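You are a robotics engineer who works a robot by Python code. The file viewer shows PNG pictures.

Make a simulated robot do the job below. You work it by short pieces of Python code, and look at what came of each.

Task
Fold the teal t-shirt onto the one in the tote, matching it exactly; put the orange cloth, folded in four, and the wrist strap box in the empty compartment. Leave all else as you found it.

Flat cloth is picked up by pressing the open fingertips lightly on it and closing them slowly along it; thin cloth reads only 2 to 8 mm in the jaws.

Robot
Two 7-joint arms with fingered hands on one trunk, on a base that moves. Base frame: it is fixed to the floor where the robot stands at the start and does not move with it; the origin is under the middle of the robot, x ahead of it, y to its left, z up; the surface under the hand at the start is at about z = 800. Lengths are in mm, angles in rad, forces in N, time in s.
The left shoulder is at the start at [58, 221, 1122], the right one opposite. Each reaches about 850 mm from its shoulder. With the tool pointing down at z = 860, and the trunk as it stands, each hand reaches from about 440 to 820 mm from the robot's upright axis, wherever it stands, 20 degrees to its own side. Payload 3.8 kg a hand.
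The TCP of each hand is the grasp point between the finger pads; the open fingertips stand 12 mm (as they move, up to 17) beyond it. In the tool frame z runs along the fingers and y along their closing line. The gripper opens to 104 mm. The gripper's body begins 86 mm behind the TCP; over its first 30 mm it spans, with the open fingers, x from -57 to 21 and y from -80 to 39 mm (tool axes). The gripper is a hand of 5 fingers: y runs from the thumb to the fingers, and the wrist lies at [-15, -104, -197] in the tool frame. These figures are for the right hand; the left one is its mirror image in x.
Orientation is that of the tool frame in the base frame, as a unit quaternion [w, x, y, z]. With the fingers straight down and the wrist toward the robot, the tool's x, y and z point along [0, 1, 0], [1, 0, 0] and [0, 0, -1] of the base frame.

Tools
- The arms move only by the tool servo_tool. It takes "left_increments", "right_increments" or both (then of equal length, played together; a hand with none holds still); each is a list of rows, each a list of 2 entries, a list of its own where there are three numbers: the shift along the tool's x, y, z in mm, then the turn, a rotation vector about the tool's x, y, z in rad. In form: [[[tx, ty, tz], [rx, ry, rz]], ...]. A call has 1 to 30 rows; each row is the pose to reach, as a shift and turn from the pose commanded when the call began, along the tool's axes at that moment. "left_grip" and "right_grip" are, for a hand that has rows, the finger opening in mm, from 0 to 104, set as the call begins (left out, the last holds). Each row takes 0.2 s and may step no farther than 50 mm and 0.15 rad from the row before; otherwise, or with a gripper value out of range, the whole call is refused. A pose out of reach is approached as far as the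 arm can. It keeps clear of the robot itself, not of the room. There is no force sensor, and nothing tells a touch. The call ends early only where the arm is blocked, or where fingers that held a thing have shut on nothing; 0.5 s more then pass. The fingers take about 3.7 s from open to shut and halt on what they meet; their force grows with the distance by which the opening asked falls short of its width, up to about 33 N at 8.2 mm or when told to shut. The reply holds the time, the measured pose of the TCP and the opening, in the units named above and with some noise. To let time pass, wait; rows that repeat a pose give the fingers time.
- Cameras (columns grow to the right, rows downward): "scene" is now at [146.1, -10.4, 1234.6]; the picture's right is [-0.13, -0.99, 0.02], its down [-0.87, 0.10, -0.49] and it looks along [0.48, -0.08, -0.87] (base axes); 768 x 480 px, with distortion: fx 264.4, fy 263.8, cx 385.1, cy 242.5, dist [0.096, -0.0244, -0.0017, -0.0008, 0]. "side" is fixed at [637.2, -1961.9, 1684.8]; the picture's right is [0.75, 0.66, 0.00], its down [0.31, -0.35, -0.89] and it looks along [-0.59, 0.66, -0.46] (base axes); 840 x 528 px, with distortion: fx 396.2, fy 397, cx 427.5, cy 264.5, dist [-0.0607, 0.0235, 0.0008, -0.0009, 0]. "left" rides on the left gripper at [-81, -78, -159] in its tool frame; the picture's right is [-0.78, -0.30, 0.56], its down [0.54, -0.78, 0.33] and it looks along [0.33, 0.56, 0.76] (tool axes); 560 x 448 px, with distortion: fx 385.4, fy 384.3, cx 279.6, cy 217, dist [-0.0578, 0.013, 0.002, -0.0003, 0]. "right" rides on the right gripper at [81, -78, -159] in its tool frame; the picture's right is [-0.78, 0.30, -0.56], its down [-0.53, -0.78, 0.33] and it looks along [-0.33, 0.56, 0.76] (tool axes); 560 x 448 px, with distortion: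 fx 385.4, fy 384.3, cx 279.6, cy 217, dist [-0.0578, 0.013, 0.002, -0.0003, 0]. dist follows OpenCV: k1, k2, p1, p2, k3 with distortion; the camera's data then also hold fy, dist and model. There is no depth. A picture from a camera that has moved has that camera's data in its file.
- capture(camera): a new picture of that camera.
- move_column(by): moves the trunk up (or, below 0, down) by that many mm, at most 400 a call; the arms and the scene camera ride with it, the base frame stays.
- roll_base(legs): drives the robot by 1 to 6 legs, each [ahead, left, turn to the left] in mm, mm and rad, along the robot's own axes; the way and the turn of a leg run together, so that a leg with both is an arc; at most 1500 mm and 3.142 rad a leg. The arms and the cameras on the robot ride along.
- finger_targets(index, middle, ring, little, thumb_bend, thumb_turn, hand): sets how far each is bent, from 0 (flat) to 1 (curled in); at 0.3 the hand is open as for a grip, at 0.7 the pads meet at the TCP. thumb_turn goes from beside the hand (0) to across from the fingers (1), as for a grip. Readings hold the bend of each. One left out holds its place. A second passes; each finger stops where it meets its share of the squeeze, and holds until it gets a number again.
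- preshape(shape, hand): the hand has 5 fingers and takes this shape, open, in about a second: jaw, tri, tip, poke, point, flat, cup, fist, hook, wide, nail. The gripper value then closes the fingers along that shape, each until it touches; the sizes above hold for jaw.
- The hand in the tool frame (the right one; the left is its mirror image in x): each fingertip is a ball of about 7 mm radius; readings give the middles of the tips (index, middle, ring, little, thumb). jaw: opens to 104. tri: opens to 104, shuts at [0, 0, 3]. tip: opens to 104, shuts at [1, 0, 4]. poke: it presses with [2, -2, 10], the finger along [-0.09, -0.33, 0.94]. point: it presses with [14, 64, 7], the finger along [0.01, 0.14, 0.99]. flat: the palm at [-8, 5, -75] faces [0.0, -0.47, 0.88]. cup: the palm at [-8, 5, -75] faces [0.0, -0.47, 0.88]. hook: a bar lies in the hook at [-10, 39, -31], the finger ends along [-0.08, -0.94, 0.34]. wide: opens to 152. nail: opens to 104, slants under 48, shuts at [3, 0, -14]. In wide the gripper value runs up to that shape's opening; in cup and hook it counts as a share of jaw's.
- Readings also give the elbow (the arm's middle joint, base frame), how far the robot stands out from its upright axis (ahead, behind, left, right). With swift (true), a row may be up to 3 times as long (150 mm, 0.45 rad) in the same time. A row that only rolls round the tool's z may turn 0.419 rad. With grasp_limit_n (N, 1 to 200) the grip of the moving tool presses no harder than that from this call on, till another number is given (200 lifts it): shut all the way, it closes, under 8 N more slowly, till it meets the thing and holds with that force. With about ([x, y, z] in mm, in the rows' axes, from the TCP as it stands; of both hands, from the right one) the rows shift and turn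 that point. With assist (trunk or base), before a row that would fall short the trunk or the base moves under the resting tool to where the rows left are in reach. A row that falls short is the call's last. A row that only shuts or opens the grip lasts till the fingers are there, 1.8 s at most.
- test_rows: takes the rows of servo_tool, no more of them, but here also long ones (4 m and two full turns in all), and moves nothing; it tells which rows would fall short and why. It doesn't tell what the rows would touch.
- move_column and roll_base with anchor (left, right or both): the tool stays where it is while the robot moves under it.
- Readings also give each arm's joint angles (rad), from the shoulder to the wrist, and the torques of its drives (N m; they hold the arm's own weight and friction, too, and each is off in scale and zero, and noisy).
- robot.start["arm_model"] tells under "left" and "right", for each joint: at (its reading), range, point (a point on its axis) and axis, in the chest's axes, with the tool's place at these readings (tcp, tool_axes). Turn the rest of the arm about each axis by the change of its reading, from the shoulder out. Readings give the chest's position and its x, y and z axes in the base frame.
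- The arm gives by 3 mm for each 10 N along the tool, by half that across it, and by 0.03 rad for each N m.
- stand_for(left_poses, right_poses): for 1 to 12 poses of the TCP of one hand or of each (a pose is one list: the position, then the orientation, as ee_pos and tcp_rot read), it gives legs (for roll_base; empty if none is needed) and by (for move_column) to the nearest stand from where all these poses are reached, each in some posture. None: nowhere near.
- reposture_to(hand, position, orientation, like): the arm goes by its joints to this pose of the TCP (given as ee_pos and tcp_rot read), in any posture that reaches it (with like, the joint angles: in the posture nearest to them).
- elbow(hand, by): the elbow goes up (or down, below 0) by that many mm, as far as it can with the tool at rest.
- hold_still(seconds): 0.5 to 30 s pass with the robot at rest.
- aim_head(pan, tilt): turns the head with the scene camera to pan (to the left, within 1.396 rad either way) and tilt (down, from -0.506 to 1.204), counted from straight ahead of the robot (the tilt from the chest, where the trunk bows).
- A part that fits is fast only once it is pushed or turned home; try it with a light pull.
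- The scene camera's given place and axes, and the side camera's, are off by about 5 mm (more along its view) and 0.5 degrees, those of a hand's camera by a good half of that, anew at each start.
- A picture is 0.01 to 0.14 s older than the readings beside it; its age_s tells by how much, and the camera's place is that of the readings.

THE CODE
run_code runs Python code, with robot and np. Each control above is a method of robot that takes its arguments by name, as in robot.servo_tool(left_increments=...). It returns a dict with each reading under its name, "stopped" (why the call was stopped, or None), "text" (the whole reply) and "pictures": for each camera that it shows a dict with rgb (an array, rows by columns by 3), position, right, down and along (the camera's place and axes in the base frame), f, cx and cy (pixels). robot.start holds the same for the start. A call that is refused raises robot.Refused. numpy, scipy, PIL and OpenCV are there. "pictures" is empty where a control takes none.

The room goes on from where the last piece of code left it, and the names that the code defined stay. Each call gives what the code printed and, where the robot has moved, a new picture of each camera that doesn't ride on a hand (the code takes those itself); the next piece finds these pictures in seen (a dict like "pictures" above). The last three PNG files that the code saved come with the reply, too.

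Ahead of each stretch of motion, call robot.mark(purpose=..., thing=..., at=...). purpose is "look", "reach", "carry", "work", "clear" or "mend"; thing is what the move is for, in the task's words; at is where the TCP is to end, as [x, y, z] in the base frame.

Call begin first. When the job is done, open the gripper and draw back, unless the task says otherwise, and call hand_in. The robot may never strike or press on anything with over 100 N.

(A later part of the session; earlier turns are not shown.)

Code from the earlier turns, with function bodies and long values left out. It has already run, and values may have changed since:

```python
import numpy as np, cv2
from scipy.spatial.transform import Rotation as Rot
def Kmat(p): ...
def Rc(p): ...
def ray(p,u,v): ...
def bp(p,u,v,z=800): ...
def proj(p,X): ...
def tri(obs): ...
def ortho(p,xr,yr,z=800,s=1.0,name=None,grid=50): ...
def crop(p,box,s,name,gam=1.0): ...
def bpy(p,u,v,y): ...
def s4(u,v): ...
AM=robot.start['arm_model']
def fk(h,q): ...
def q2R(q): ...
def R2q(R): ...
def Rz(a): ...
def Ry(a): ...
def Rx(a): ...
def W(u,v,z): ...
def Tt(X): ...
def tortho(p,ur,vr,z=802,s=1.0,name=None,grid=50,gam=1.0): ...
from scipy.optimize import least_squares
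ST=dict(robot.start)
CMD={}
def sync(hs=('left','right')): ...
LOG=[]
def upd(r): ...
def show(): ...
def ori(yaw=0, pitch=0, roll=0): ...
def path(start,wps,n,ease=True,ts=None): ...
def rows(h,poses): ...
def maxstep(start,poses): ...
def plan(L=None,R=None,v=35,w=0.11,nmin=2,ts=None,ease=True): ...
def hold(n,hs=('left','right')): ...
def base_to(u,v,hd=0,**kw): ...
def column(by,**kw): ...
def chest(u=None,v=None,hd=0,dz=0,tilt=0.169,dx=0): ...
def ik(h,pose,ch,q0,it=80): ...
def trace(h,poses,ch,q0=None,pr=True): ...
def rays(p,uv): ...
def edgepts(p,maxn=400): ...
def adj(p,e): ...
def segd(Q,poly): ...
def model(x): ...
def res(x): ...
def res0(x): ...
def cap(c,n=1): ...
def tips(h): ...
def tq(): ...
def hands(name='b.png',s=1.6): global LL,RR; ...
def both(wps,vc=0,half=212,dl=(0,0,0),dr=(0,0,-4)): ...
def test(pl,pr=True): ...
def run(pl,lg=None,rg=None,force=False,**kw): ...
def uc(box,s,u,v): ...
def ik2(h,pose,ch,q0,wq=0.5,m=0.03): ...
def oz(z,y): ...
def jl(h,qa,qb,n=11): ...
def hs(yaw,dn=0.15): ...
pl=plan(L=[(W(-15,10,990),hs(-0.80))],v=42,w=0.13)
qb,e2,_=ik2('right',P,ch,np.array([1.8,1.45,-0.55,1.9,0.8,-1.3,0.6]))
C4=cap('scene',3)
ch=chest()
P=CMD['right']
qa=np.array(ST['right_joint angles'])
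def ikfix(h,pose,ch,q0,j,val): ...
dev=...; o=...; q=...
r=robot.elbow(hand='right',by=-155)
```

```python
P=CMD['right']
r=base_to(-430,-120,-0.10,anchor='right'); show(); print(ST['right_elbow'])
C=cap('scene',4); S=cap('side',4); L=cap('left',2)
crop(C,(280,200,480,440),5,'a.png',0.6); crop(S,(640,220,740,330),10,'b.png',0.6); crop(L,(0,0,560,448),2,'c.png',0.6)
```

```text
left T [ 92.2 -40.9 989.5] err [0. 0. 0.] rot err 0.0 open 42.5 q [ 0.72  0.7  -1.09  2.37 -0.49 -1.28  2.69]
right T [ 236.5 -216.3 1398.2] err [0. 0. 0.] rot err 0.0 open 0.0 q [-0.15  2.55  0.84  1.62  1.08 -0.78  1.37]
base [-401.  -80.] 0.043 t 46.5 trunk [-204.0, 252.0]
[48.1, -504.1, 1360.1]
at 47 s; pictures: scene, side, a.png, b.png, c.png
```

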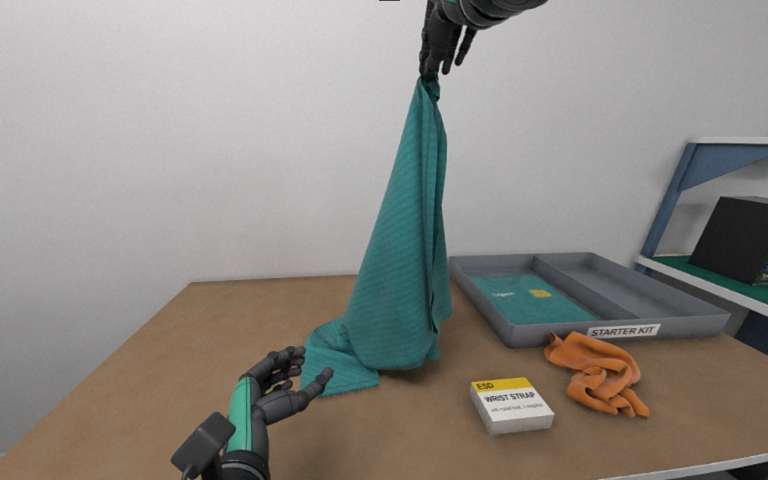

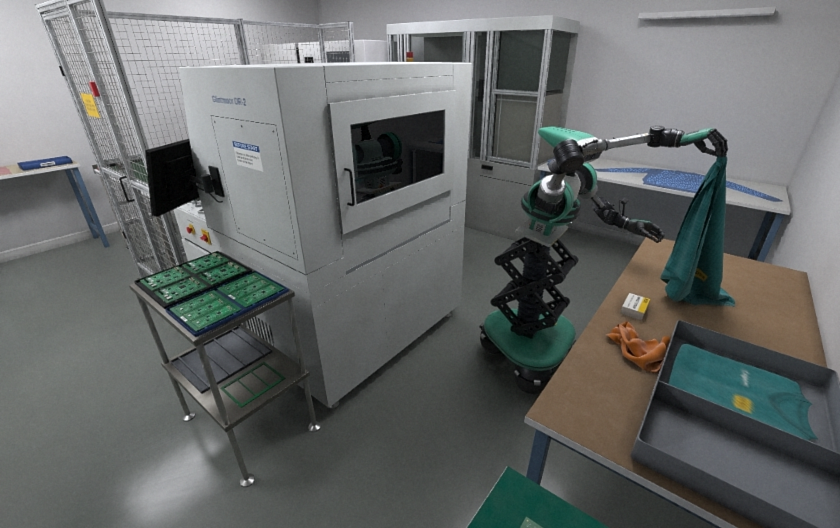

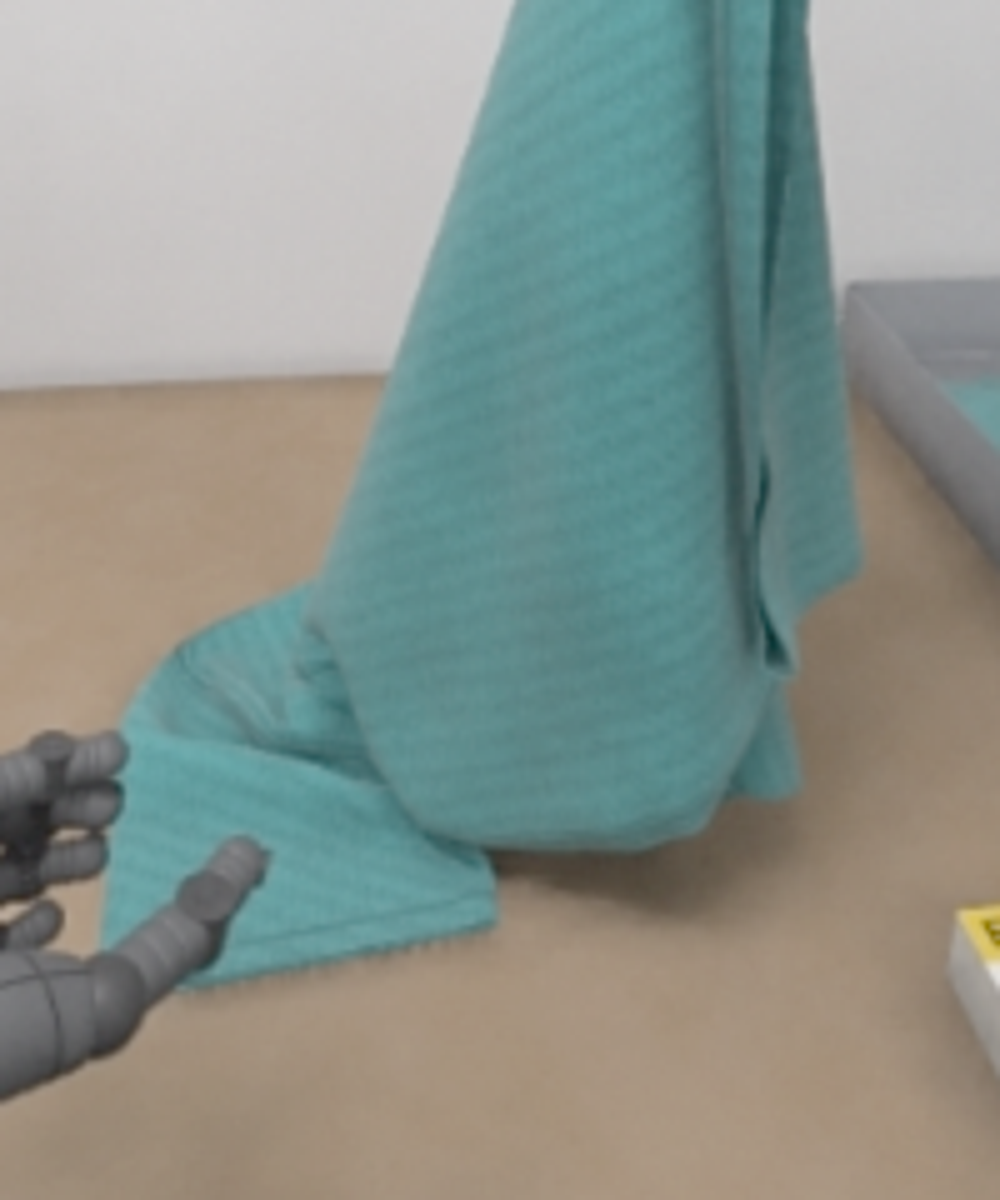

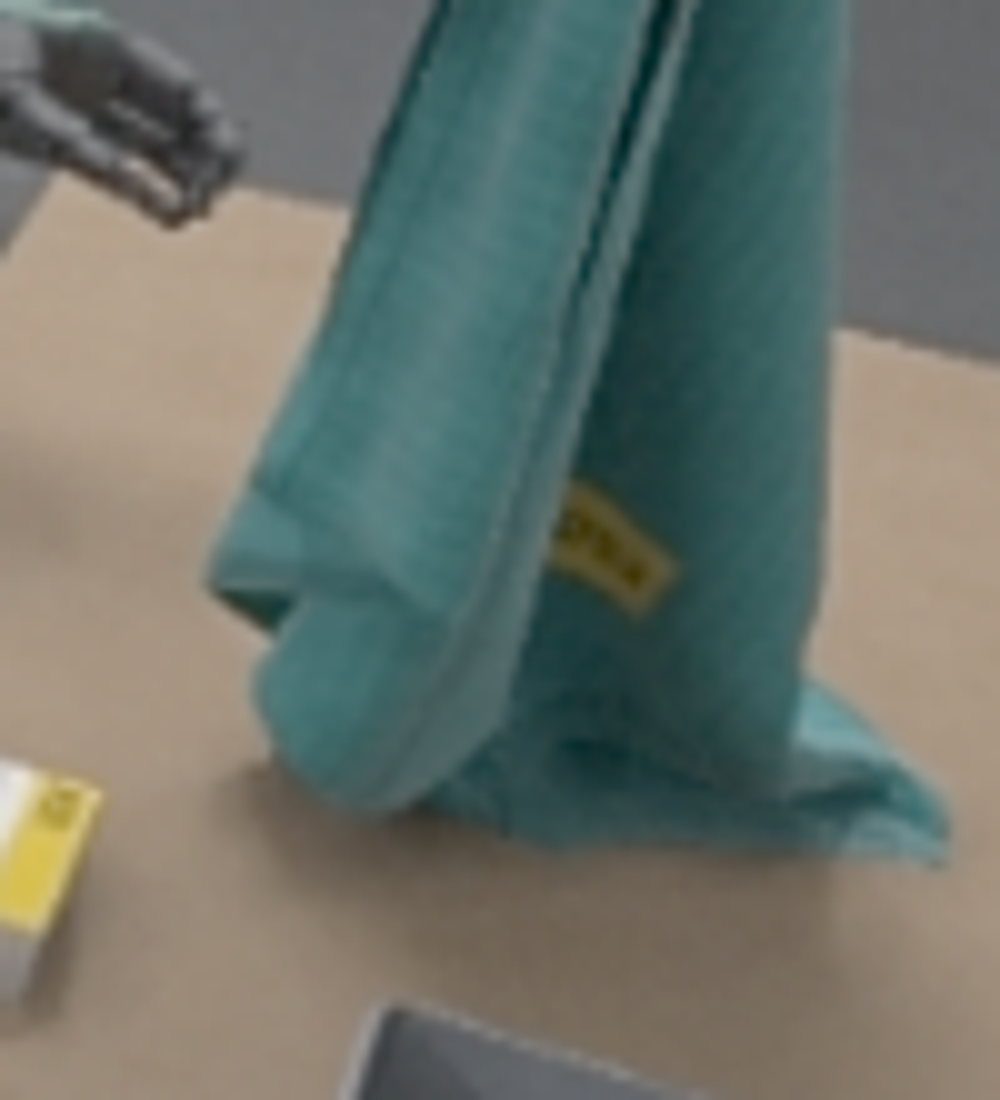

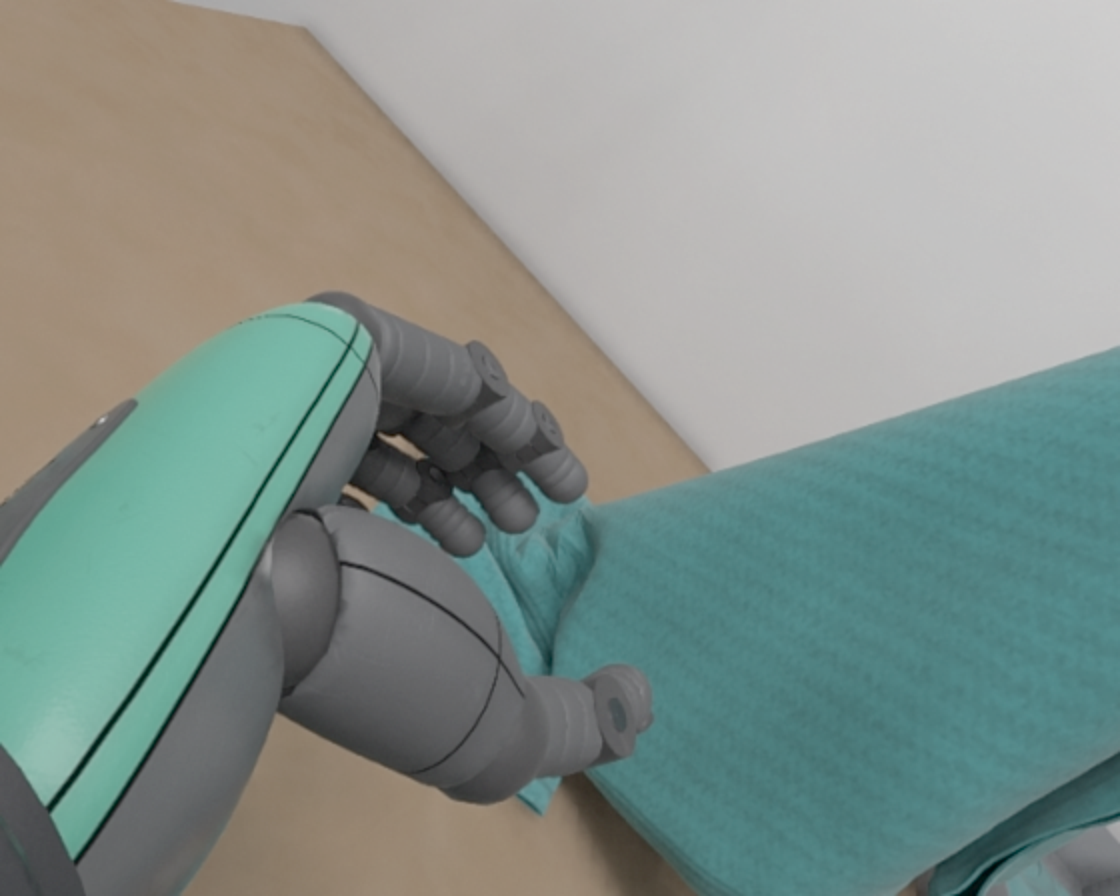

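```python
print([l for l in LOG[-1].split('\n') if not l.startswith(('left_','right_'))])
X,rs=tri([(C,*uc((280,200),5,793,672)),(S,*uc((640,220),10,248,485))]);print('corner',Tt(X).round(),np.round(rs,1))
X,rs=tri([(C,*uc((280,200),5,793,672)),(C4,*uc((560,230),5,708,978))]);print('corner C/C4',Tt(X).round(),np.round(rs,1))
X,rs=tri([(C,*uc((280,200),5,757,545)),(S,*uc((640,220),10,320,320))]);print('hem up',Tt(X).round(),np.round(rs,1))
X,rs=tri([(C,*uc((280,200),5,757,545)),(L,*uc((0,0),2,1000,855))]);print('hem up C/L',Tt(X).round(),np.round(rs,1))
X,rs=tri([(C,*uc((280,200),5,655,848)),(S,*uc((640,220),10,210,585))]);print('big fold',Tt(X).round(),np.round(rs,1))
X,rs=tri([(C,*uc((280,200),5,860,572)),(S,*uc((640,220),10,435,612))]);print('S fold',Tt(X).round(),np.round(rs,1))
X,rs=tri([(C,*uc((280,200),5,803,610)),(S,*uc((640,220),10,340,540))]);print('fin base',Tt(X).round(),np.round(rs,1))
print('cam',Tt(C['position']))
pl=plan(L=[(W(105,-205,1000),hs(-0.45)),(W(200,-252,985),hs(-0.45))],v=35); test(pl)
```

```text
['t: 46.5', 'trunk travel left (down, up): [-204.0, 252.0]', 'robot x, y, heading: [-146.0, -158.9, 0.108]', 'stands out: [650.0, 330.0, 450.0, 450.0]', 'chest position: [-128.1, -154.7, 1130.3]', 'chest axes: [[0.9798, 0.1093, -0.1672], [-0.1108, 0.9938, 0.0001], [0.1662, 0.0185, 0.9859]]', 'head pan, tilt: [-0.201, 0.202]', 'cut short: leg 1']
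corner [ 173. -266.  950.] [0.9 0.9]
corner C/C4 [ 189. -275.  929.] [4.4 4.4]
hem up [ 176. -245. 1013.] [5.7 5.7]
hem up C/L [ 189. -257.  988.] [7.8 7.8]
big fold [ 166. -213.  878.] [2.4 2.4]
S fold [ 248. -323.  942.] [3.9 3.9]
fin base [ 211. -285.  947.] [0.4 0.4]
cam [-233.13042261  -91.90756383 1298.67187085]
test(14 rows): ['every row is in reach']
at 47 s; pictures: scene, side
```

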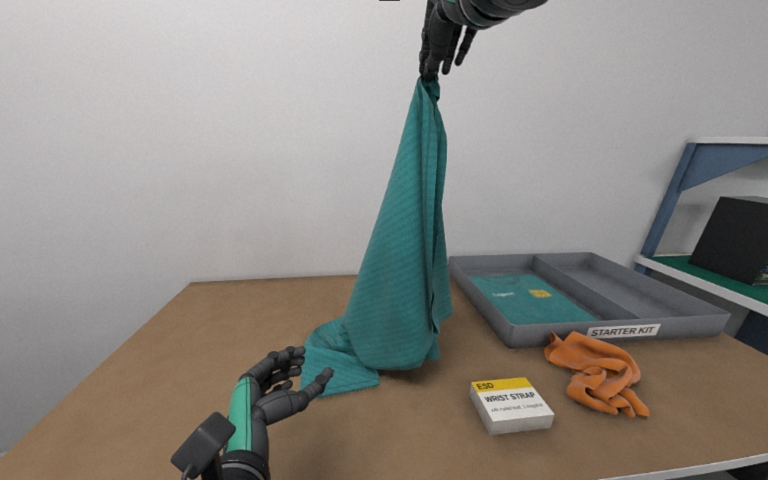

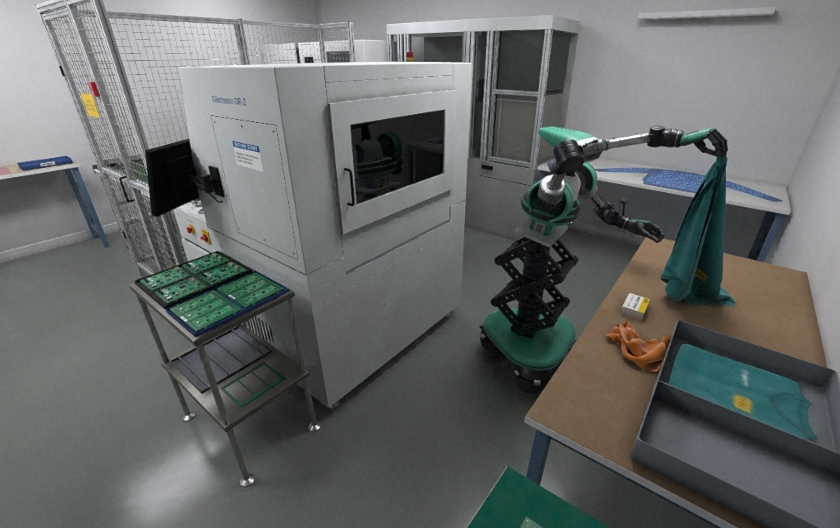

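```python
pl=plan(L=[(W(90,-170,990),hs(-0.55)),(W(125,-234,985),hs(-0.45))],v=30)
r=run(pl,lg=36); show(); tq()
C=cap('scene',4); S=cap('side',4); L=cap('left',2)
crop(C,(340,240,480,420),6,'a.png',0.6); crop(S,(640,220,740,330),10,'b.png',0.6); crop(L,(0,0,560,448),2.5,'c.png',0.6)
```

```text
left T [ 124.6 -234.1  985. ] err [-0.4 -0.1  0. ] rot err 0.004 open 35.5 q [ 1.01 -0.17 -1.39  1.57 -0.66 -1.75  2.82]
right T [ 236.3 -216.2 1398.5] err [-0.3  0.1  0.3] rot err 0.002 open 0.0 q [-0.15  2.55  0.84  1.62  1.08 -0.78  1.37]
base [-401.   -79.9] 0.043 t 49.4 trunk [-204.0, 252.0]
left [11.64, -5.47, 5.89, 5.19, -1.09, 0.33, -0.23] bend [0.57, 0.56, 0.56, 0.57, 0.56, 1.0] tips [[140.3, -213.4, 990.0], [137.2, -212.6, 973.0], [132.9, -209.3, 957.5], [116.4, -258.8, 985.1]]
right [16.48, 3.45, 5.44, -5.59, -1.21, 0.28, -0.04] bend [0.7, 0.71, 0.72, 0.72, 0.69, 1.0] tips [[241.7, -208.7, 1397.7], [241.4, -228.3, 1396.6], [236.3, -243.8, 1397.9], [234.0, -216.1, 1390.0]]
at 50 s; pictures: scene, side, a.png, b.png, c.png
```

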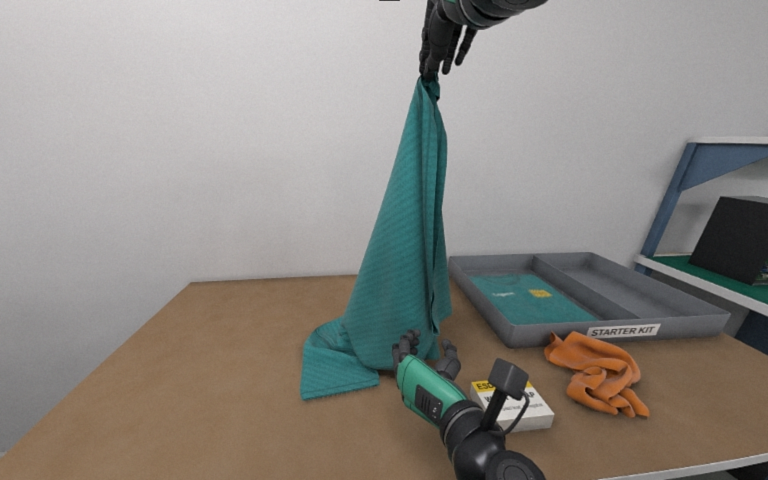

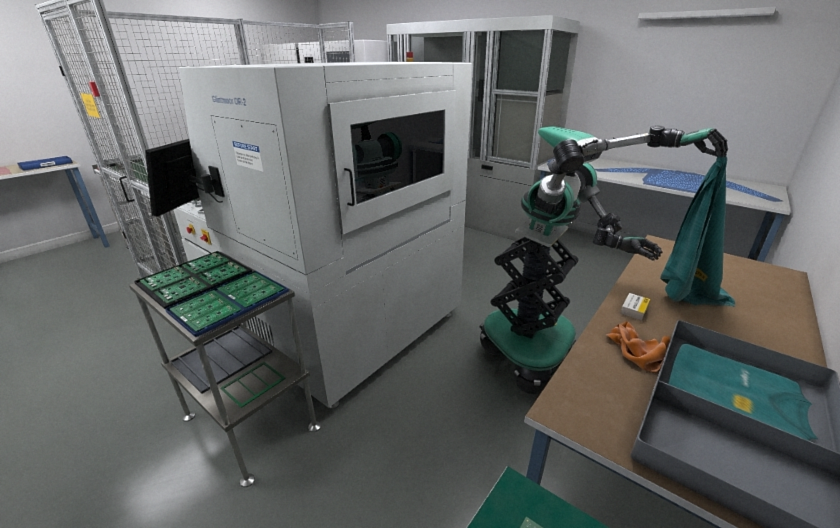

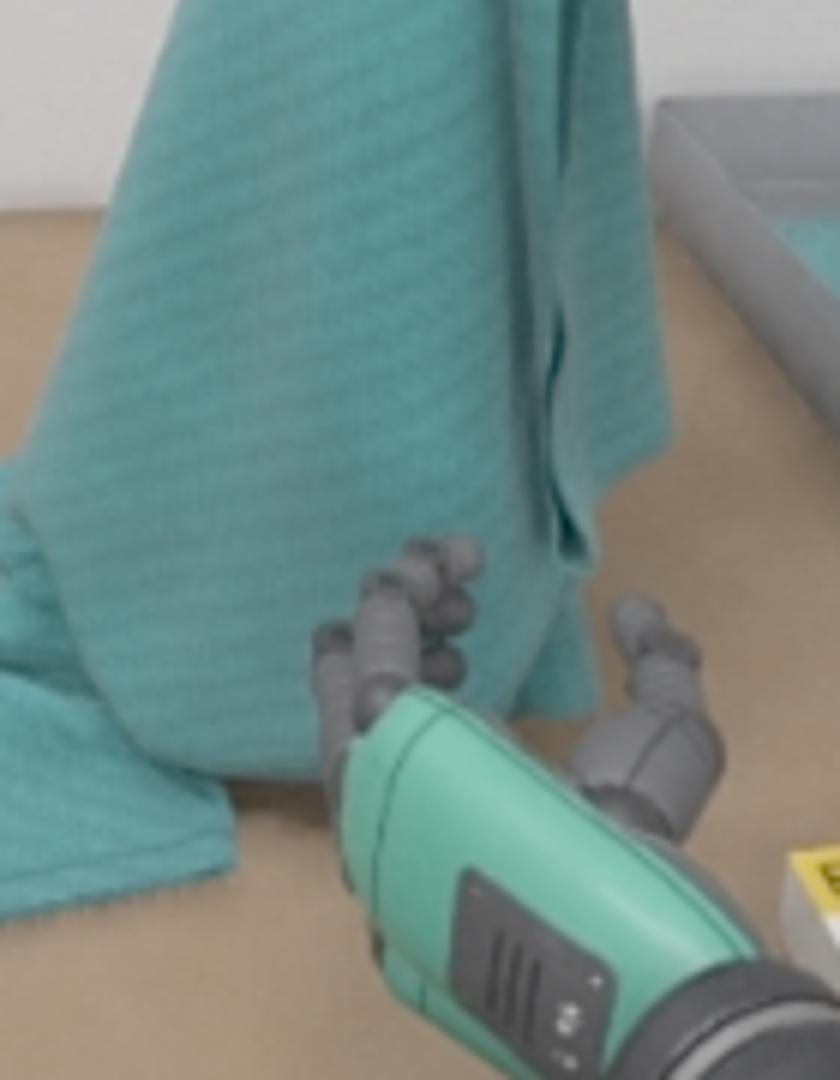

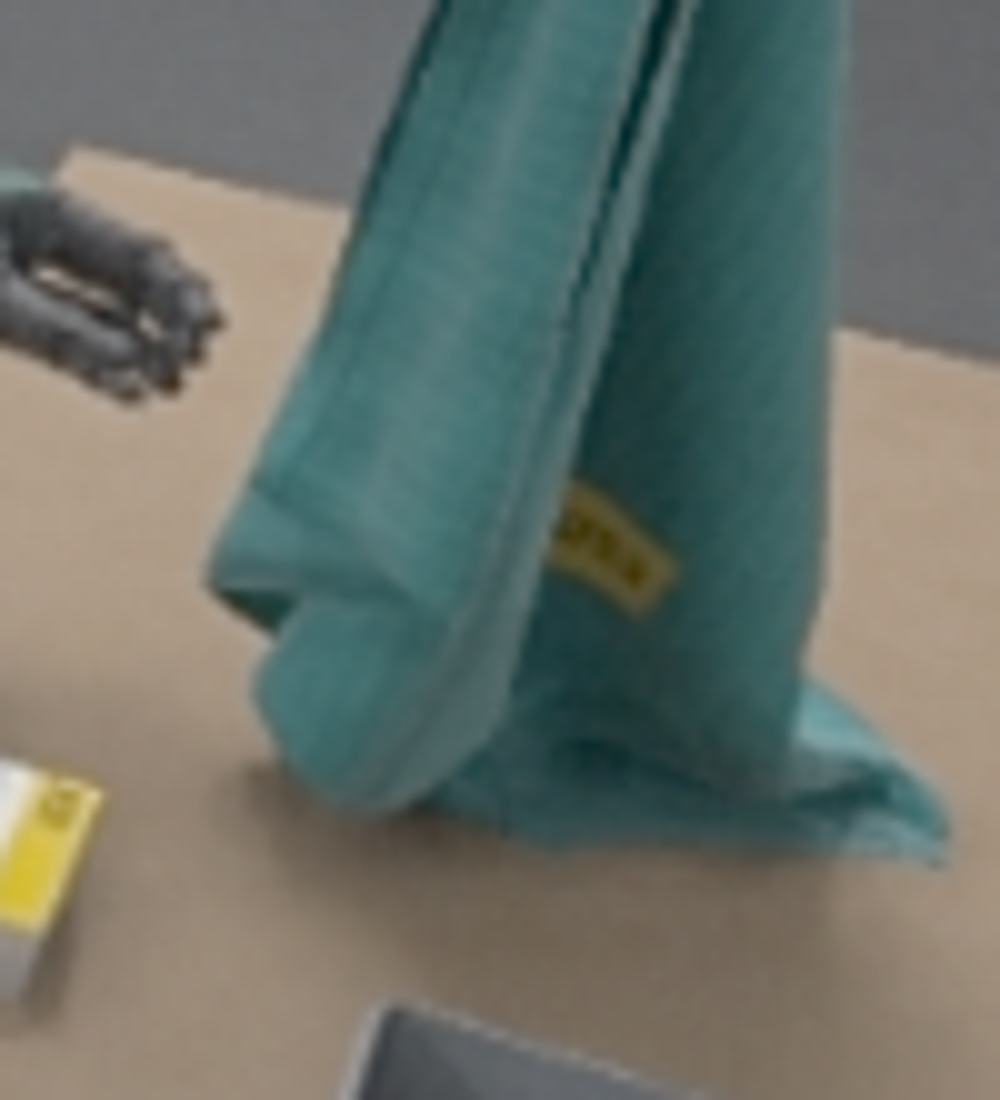

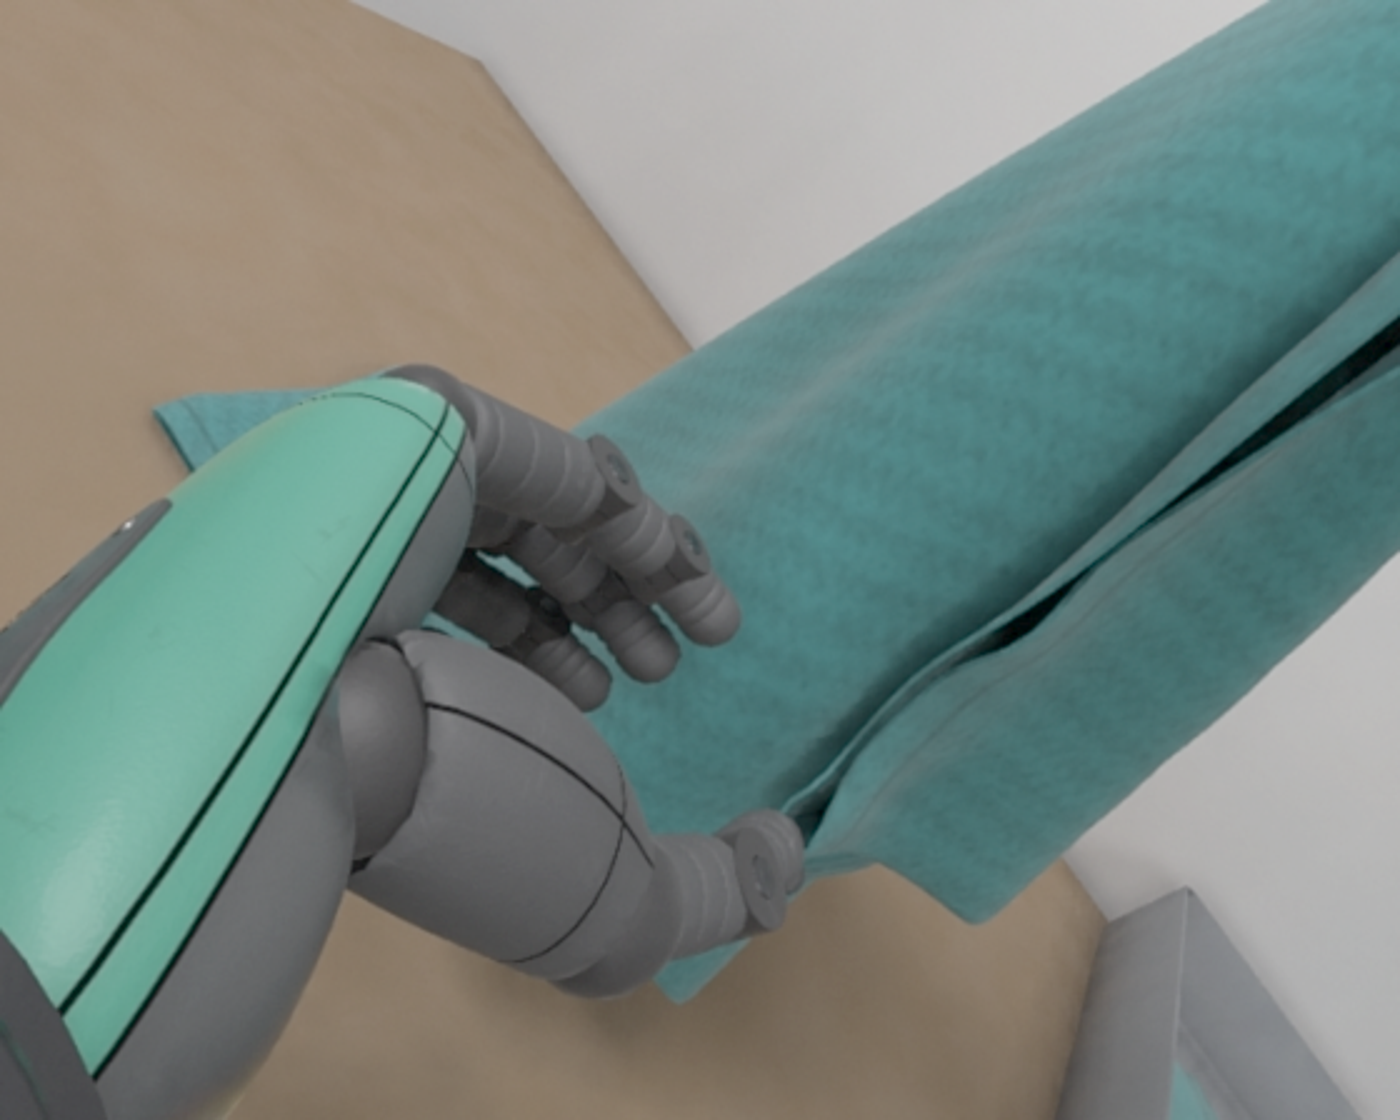

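```python
def curve_hit(p,uv,p2,curve):
    d=ray(p,*uv); o=np.array(p['position']); ts=np.arange(60,700,0.5); X=o+ts[:,None]*d; q=proj(p2,X)
    D=np.abs(segd(q,np.array(curve,float))); k=D.argmin(); return X[k],D[k]
cur=[uc((640,220),10,*a) for a in[(240,505),(248,485),(320,320),(385,130),(440,0)]]
pL,RL=CMD['left']
for a in[(790,808),(810,870),(840,760),(900,690),(960,645),(1050,580),(1200,440)]:
    X,dd=curve_hit(L,uc((0,0),2.5,*a),S,cur); print(a,Tt(X).round(),round(dd,1),'tool',(RL.T@(X-pL)).round())
cur=[uc((340,240),6,*a) for a in[(590,570),(560,560),(548,470),(548,400),(558,300),(560,150)]]
for a in[(790,808),(840,760),(900,690),(960,645),(1050,580)]:
    X,dd=curve_hit(L,uc((0,0),2.5,*a),C,cur); print('C',a,Tt(X).round(),round(dd,1),'tool',(RL.T@(X-pL)).round())
for a,b in[((975,922),(672,445)),((878,863),(598,495)),((810,872),(592,568))]:
    X,rs=tri([(L,*uc((0,0),2.5,*a)),(C,*uc((340,240),6,*b))]); print(Tt(X).round(),np.round(rs,1),(RL.T@(X-pL)).round())
tp=np.array(ST['left_fingertips'])@RL.T+pL
print((proj(C,tp)-[340,240])*6, proj(L,tp)*2.5, (proj(S,tp)-[640,220])*10)
```

```text
(790, 808) [ 174. -263.  956.] 0.1 tool [20. -4. 60.]
(810, 870) [ 174. -278.  951.] 0.0 tool [ 25. -19.  67.]
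(840, 760) [ 176. -259.  974.] 0.1 tool [ 2. -1. 58.]
(900, 690) [ 177. -253.  998.] 0.0 tool [-21.   5.  53.]
(960, 645) [ 179. -252. 1016.] 0.1 tool [-39.   7.  52.]
(1050, 580) [ 180. -252. 1041.] 0.0 tool [-64.   8.  48.]
(1200, 440) [ 181. -245. 1083.] 0.1 tool [-105.   14.   40.]
C (790, 808) [ 201. -265.  939.] 0.0 tool [33.  5. 88.]
C (840, 760) [ 204. -261.  960.] 0.0 tool [12.  9. 85.]
C (900, 690) [ 190. -254.  992.] 0.0 tool [-17.  10.  65.]
C (960, 645) [ 189. -253. 1012.] 0.0 tool [-37.  11.  61.]
C (1050, 580) [ 187. -252. 1040.] 0.0 tool [-64.  11.  55.]
[ 243. -325.  944.] [3.3 3.3] [ 19. -31. 150.]
[ 233. -294.  932.] [3.4 3.4] [ 34.  -7. 130.]
[ 200. -281.  929.] [4.3 4.3] [42. -9. 95.]
[[463.43857476 535.14497882]
 [459.56742508 590.05696589]
 [448.63093027 644.22511544]
 [435.95165586 719.31405572]
 [639.28374478 595.88237698]] [[713.42397736 595.99606044]
 [652.21724074 637.75055411]
 [588.85371052 665.95410526]
 [498.3015329  686.66761324]
 [771.4711136  827.30412778]] [[206.36354896 325.11777375]
 [187.6585503  359.6572955 ]
 [168.16649923 387.62989023]
 [126.12242571 400.2286296 ]
 [118.47130756 358.63592181]]
at 50 s; pictures: none, as the robot has not moved
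```

```python
pL,RL=CMD['left']
pl=plan(L=[(pL+RL@np.array([-5,-7,40.]),RL),(pL+RL@np.array([-5,-7,86.]),RL)],v=16)
r=run(pl)
L=cap('left',1); crop(L,(180,140,500,400),3.5,'a.png',0.6)
r=run(hold(8,['left']),lg=0); show(); tq()
C=cap('scene',3); L=cap('left',2)
crop(C,(340,240,480,420),6,'b.png',0.6); crop(L,(180,140,500,400),3.5,'c.png',0.6)
```

```text
left T [ 198.5 -277.4  976.9] err [-0.7  0.2 -0.2] rot err 0.003 open 0.0 q [ 1.22 -0.34 -1.44  1.11 -0.45 -1.57  3.01]
right T [ 236.6 -216.5 1398.2] err [ 0.1 -0.2  0. ] rot err 0.002 open 0.0 q [-0.15  2.55  0.84  1.62  1.08 -0.78  1.37]
base [-401.   -79.9] 0.043 t 56.7 trunk [-204.0, 252.0]
left [13.47, -5.3, 4.96, 3.78, -1.0, 0.11, -0.13] bend [0.7, 0.71, 0.72, 0.72, 0.73, 1.0] tips [[204.1, -276.6, 983.1], [201.9, -276.7, 964.9], [194.6, -277.2, 949.0], [198.8, -278.6, 974.5]]
right [17.11, 4.23, 5.58, -5.54, -1.32, 0.29, 0.03] bend [0.7, 0.71, 0.72, 0.72, 0.69, 1.0] tips [[242.1, -209.0, 1397.4], [241.8, -228.6, 1396.3], [236.6, -244.1, 1397.6], [234.3, -216.4, 1389.7]]
at 57 s; pictures: scene, side, a.png, b.png, c.png
```

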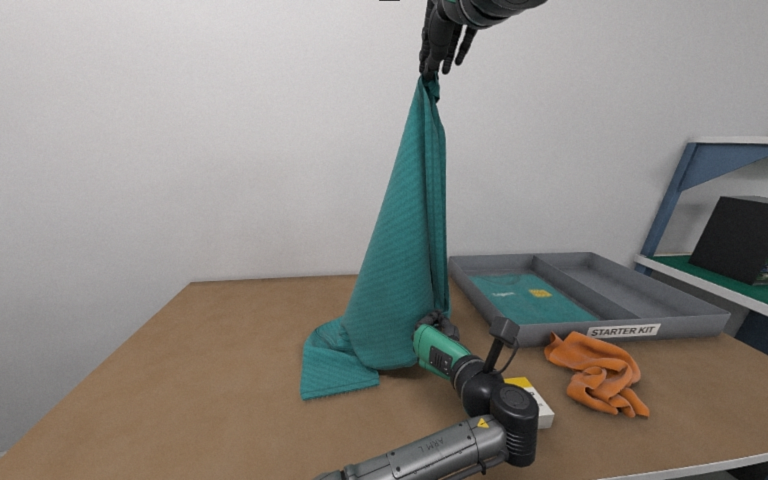

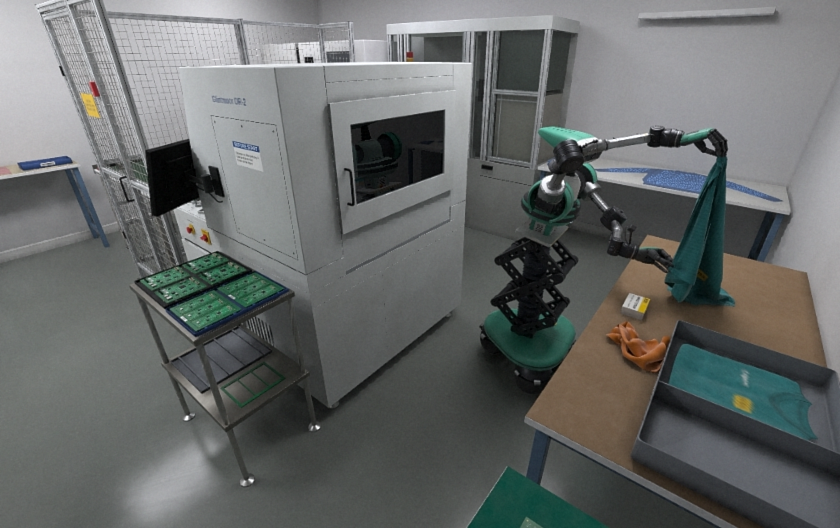

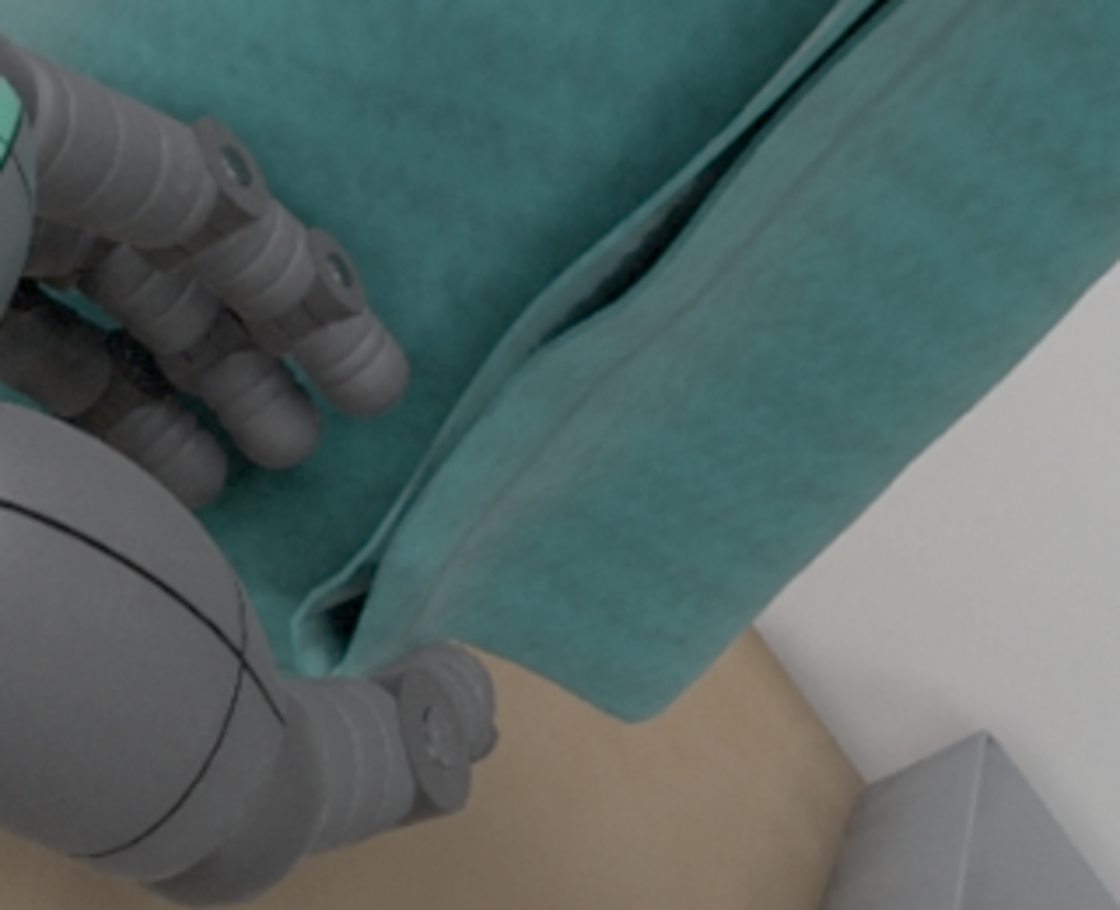

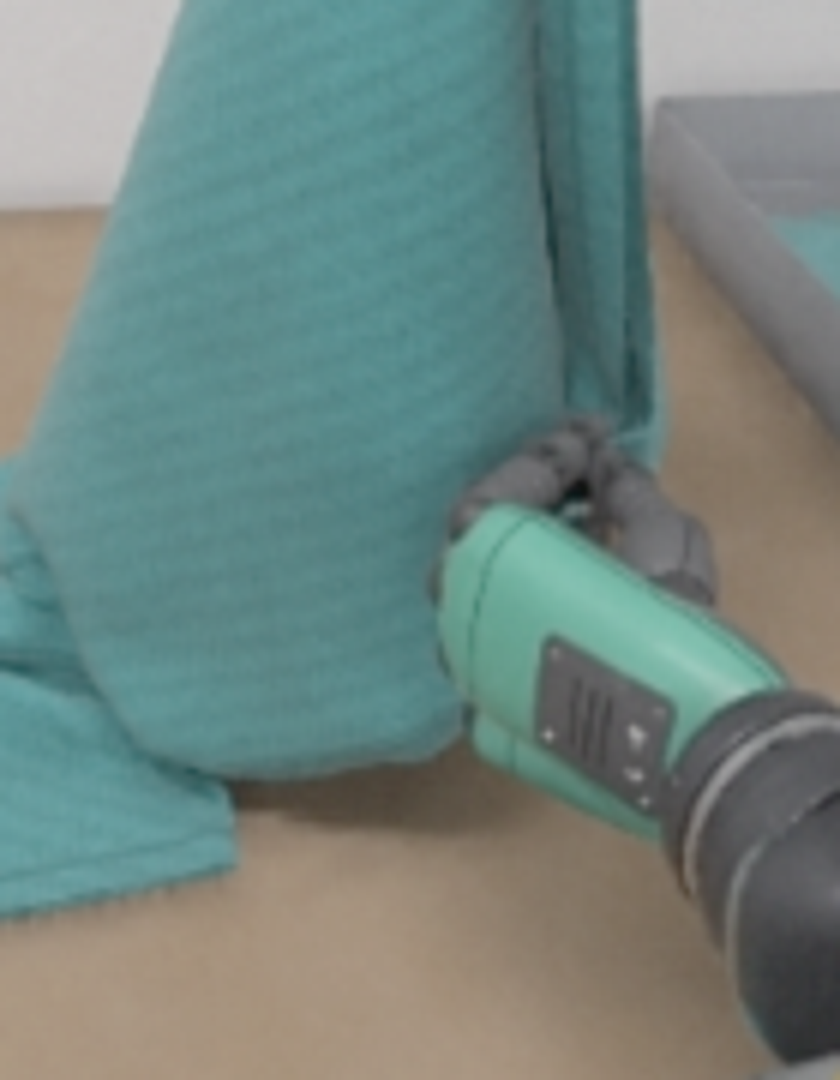

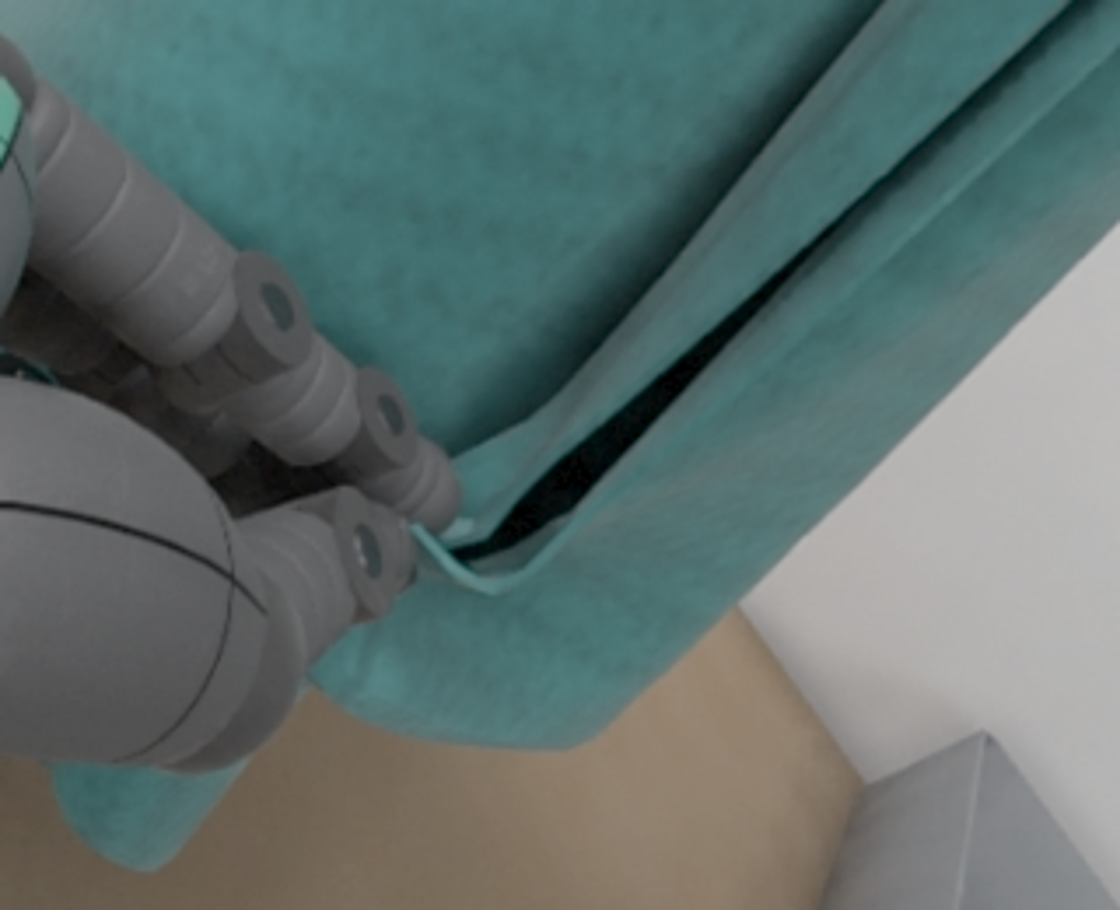

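```python
def slerpR(A,B,s): return A@Rot.from_rotvec(s*Rot.from_matrix(A.T@B).as_rotvec()).as_matrix()
RA=CMD['left'][1]; RB=ori(0,0.95)
pl=plan(L=[(W(140,-250,995),RA),(W(100,-180,1020),slerpR(RA,RB,0.2))],v=18)
r=run(pl); show(); tq()
C=cap('scene',3); L=cap('left',2); S=cap('side',3)
crop(C,(320,240,480,420),6,'b.png',0.6); crop(L,(180,140,500,400),3.5,'c.png',0.6); crop(S,(620,210,740,330),8,'a.png',0.6)
```

```text
left T [  99.8 -180.3 1020.2] err [-0.2 -0.3  0.2] rot err 0.006 open 0.0 q [ 1.11  0.04 -1.41  1.9  -0.59 -1.87  2.48]
right T [ 236.6 -216.4 1398.3] err [ 0.1 -0.1  0.1] rot err 0.002 open 0.0 q [-0.15  2.55  0.84  1.62  1.08 -0.78  1.37]
base [-401.   -79.9] 0.043 t 61.0 trunk [-204.0, 252.0]
left [12.52, -3.36, 5.92, 3.96, -1.11, 0.49, -0.06] bend [0.7, 0.7, 0.72, 0.72, 0.76, 1.0] tips [[104.8, -182.5, 1026.3], [104.0, -176.5, 1007.2], [96.0, -171.8, 993.6], [101.2, -174.8, 1019.7]]
right [16.37, 4.31, 5.41, -5.35, -1.29, 0.24, -0.01] bend [0.7, 0.71, 0.72, 0.72, 0.69, 1.0] tips [[242.1, -208.9, 1397.5], [241.8, -228.5, 1396.4], [236.7, -244.0, 1397.7], [234.3, -216.3, 1389.8]]
at 65 s; pictures: scene, side, b.png, c.png, a.png
```

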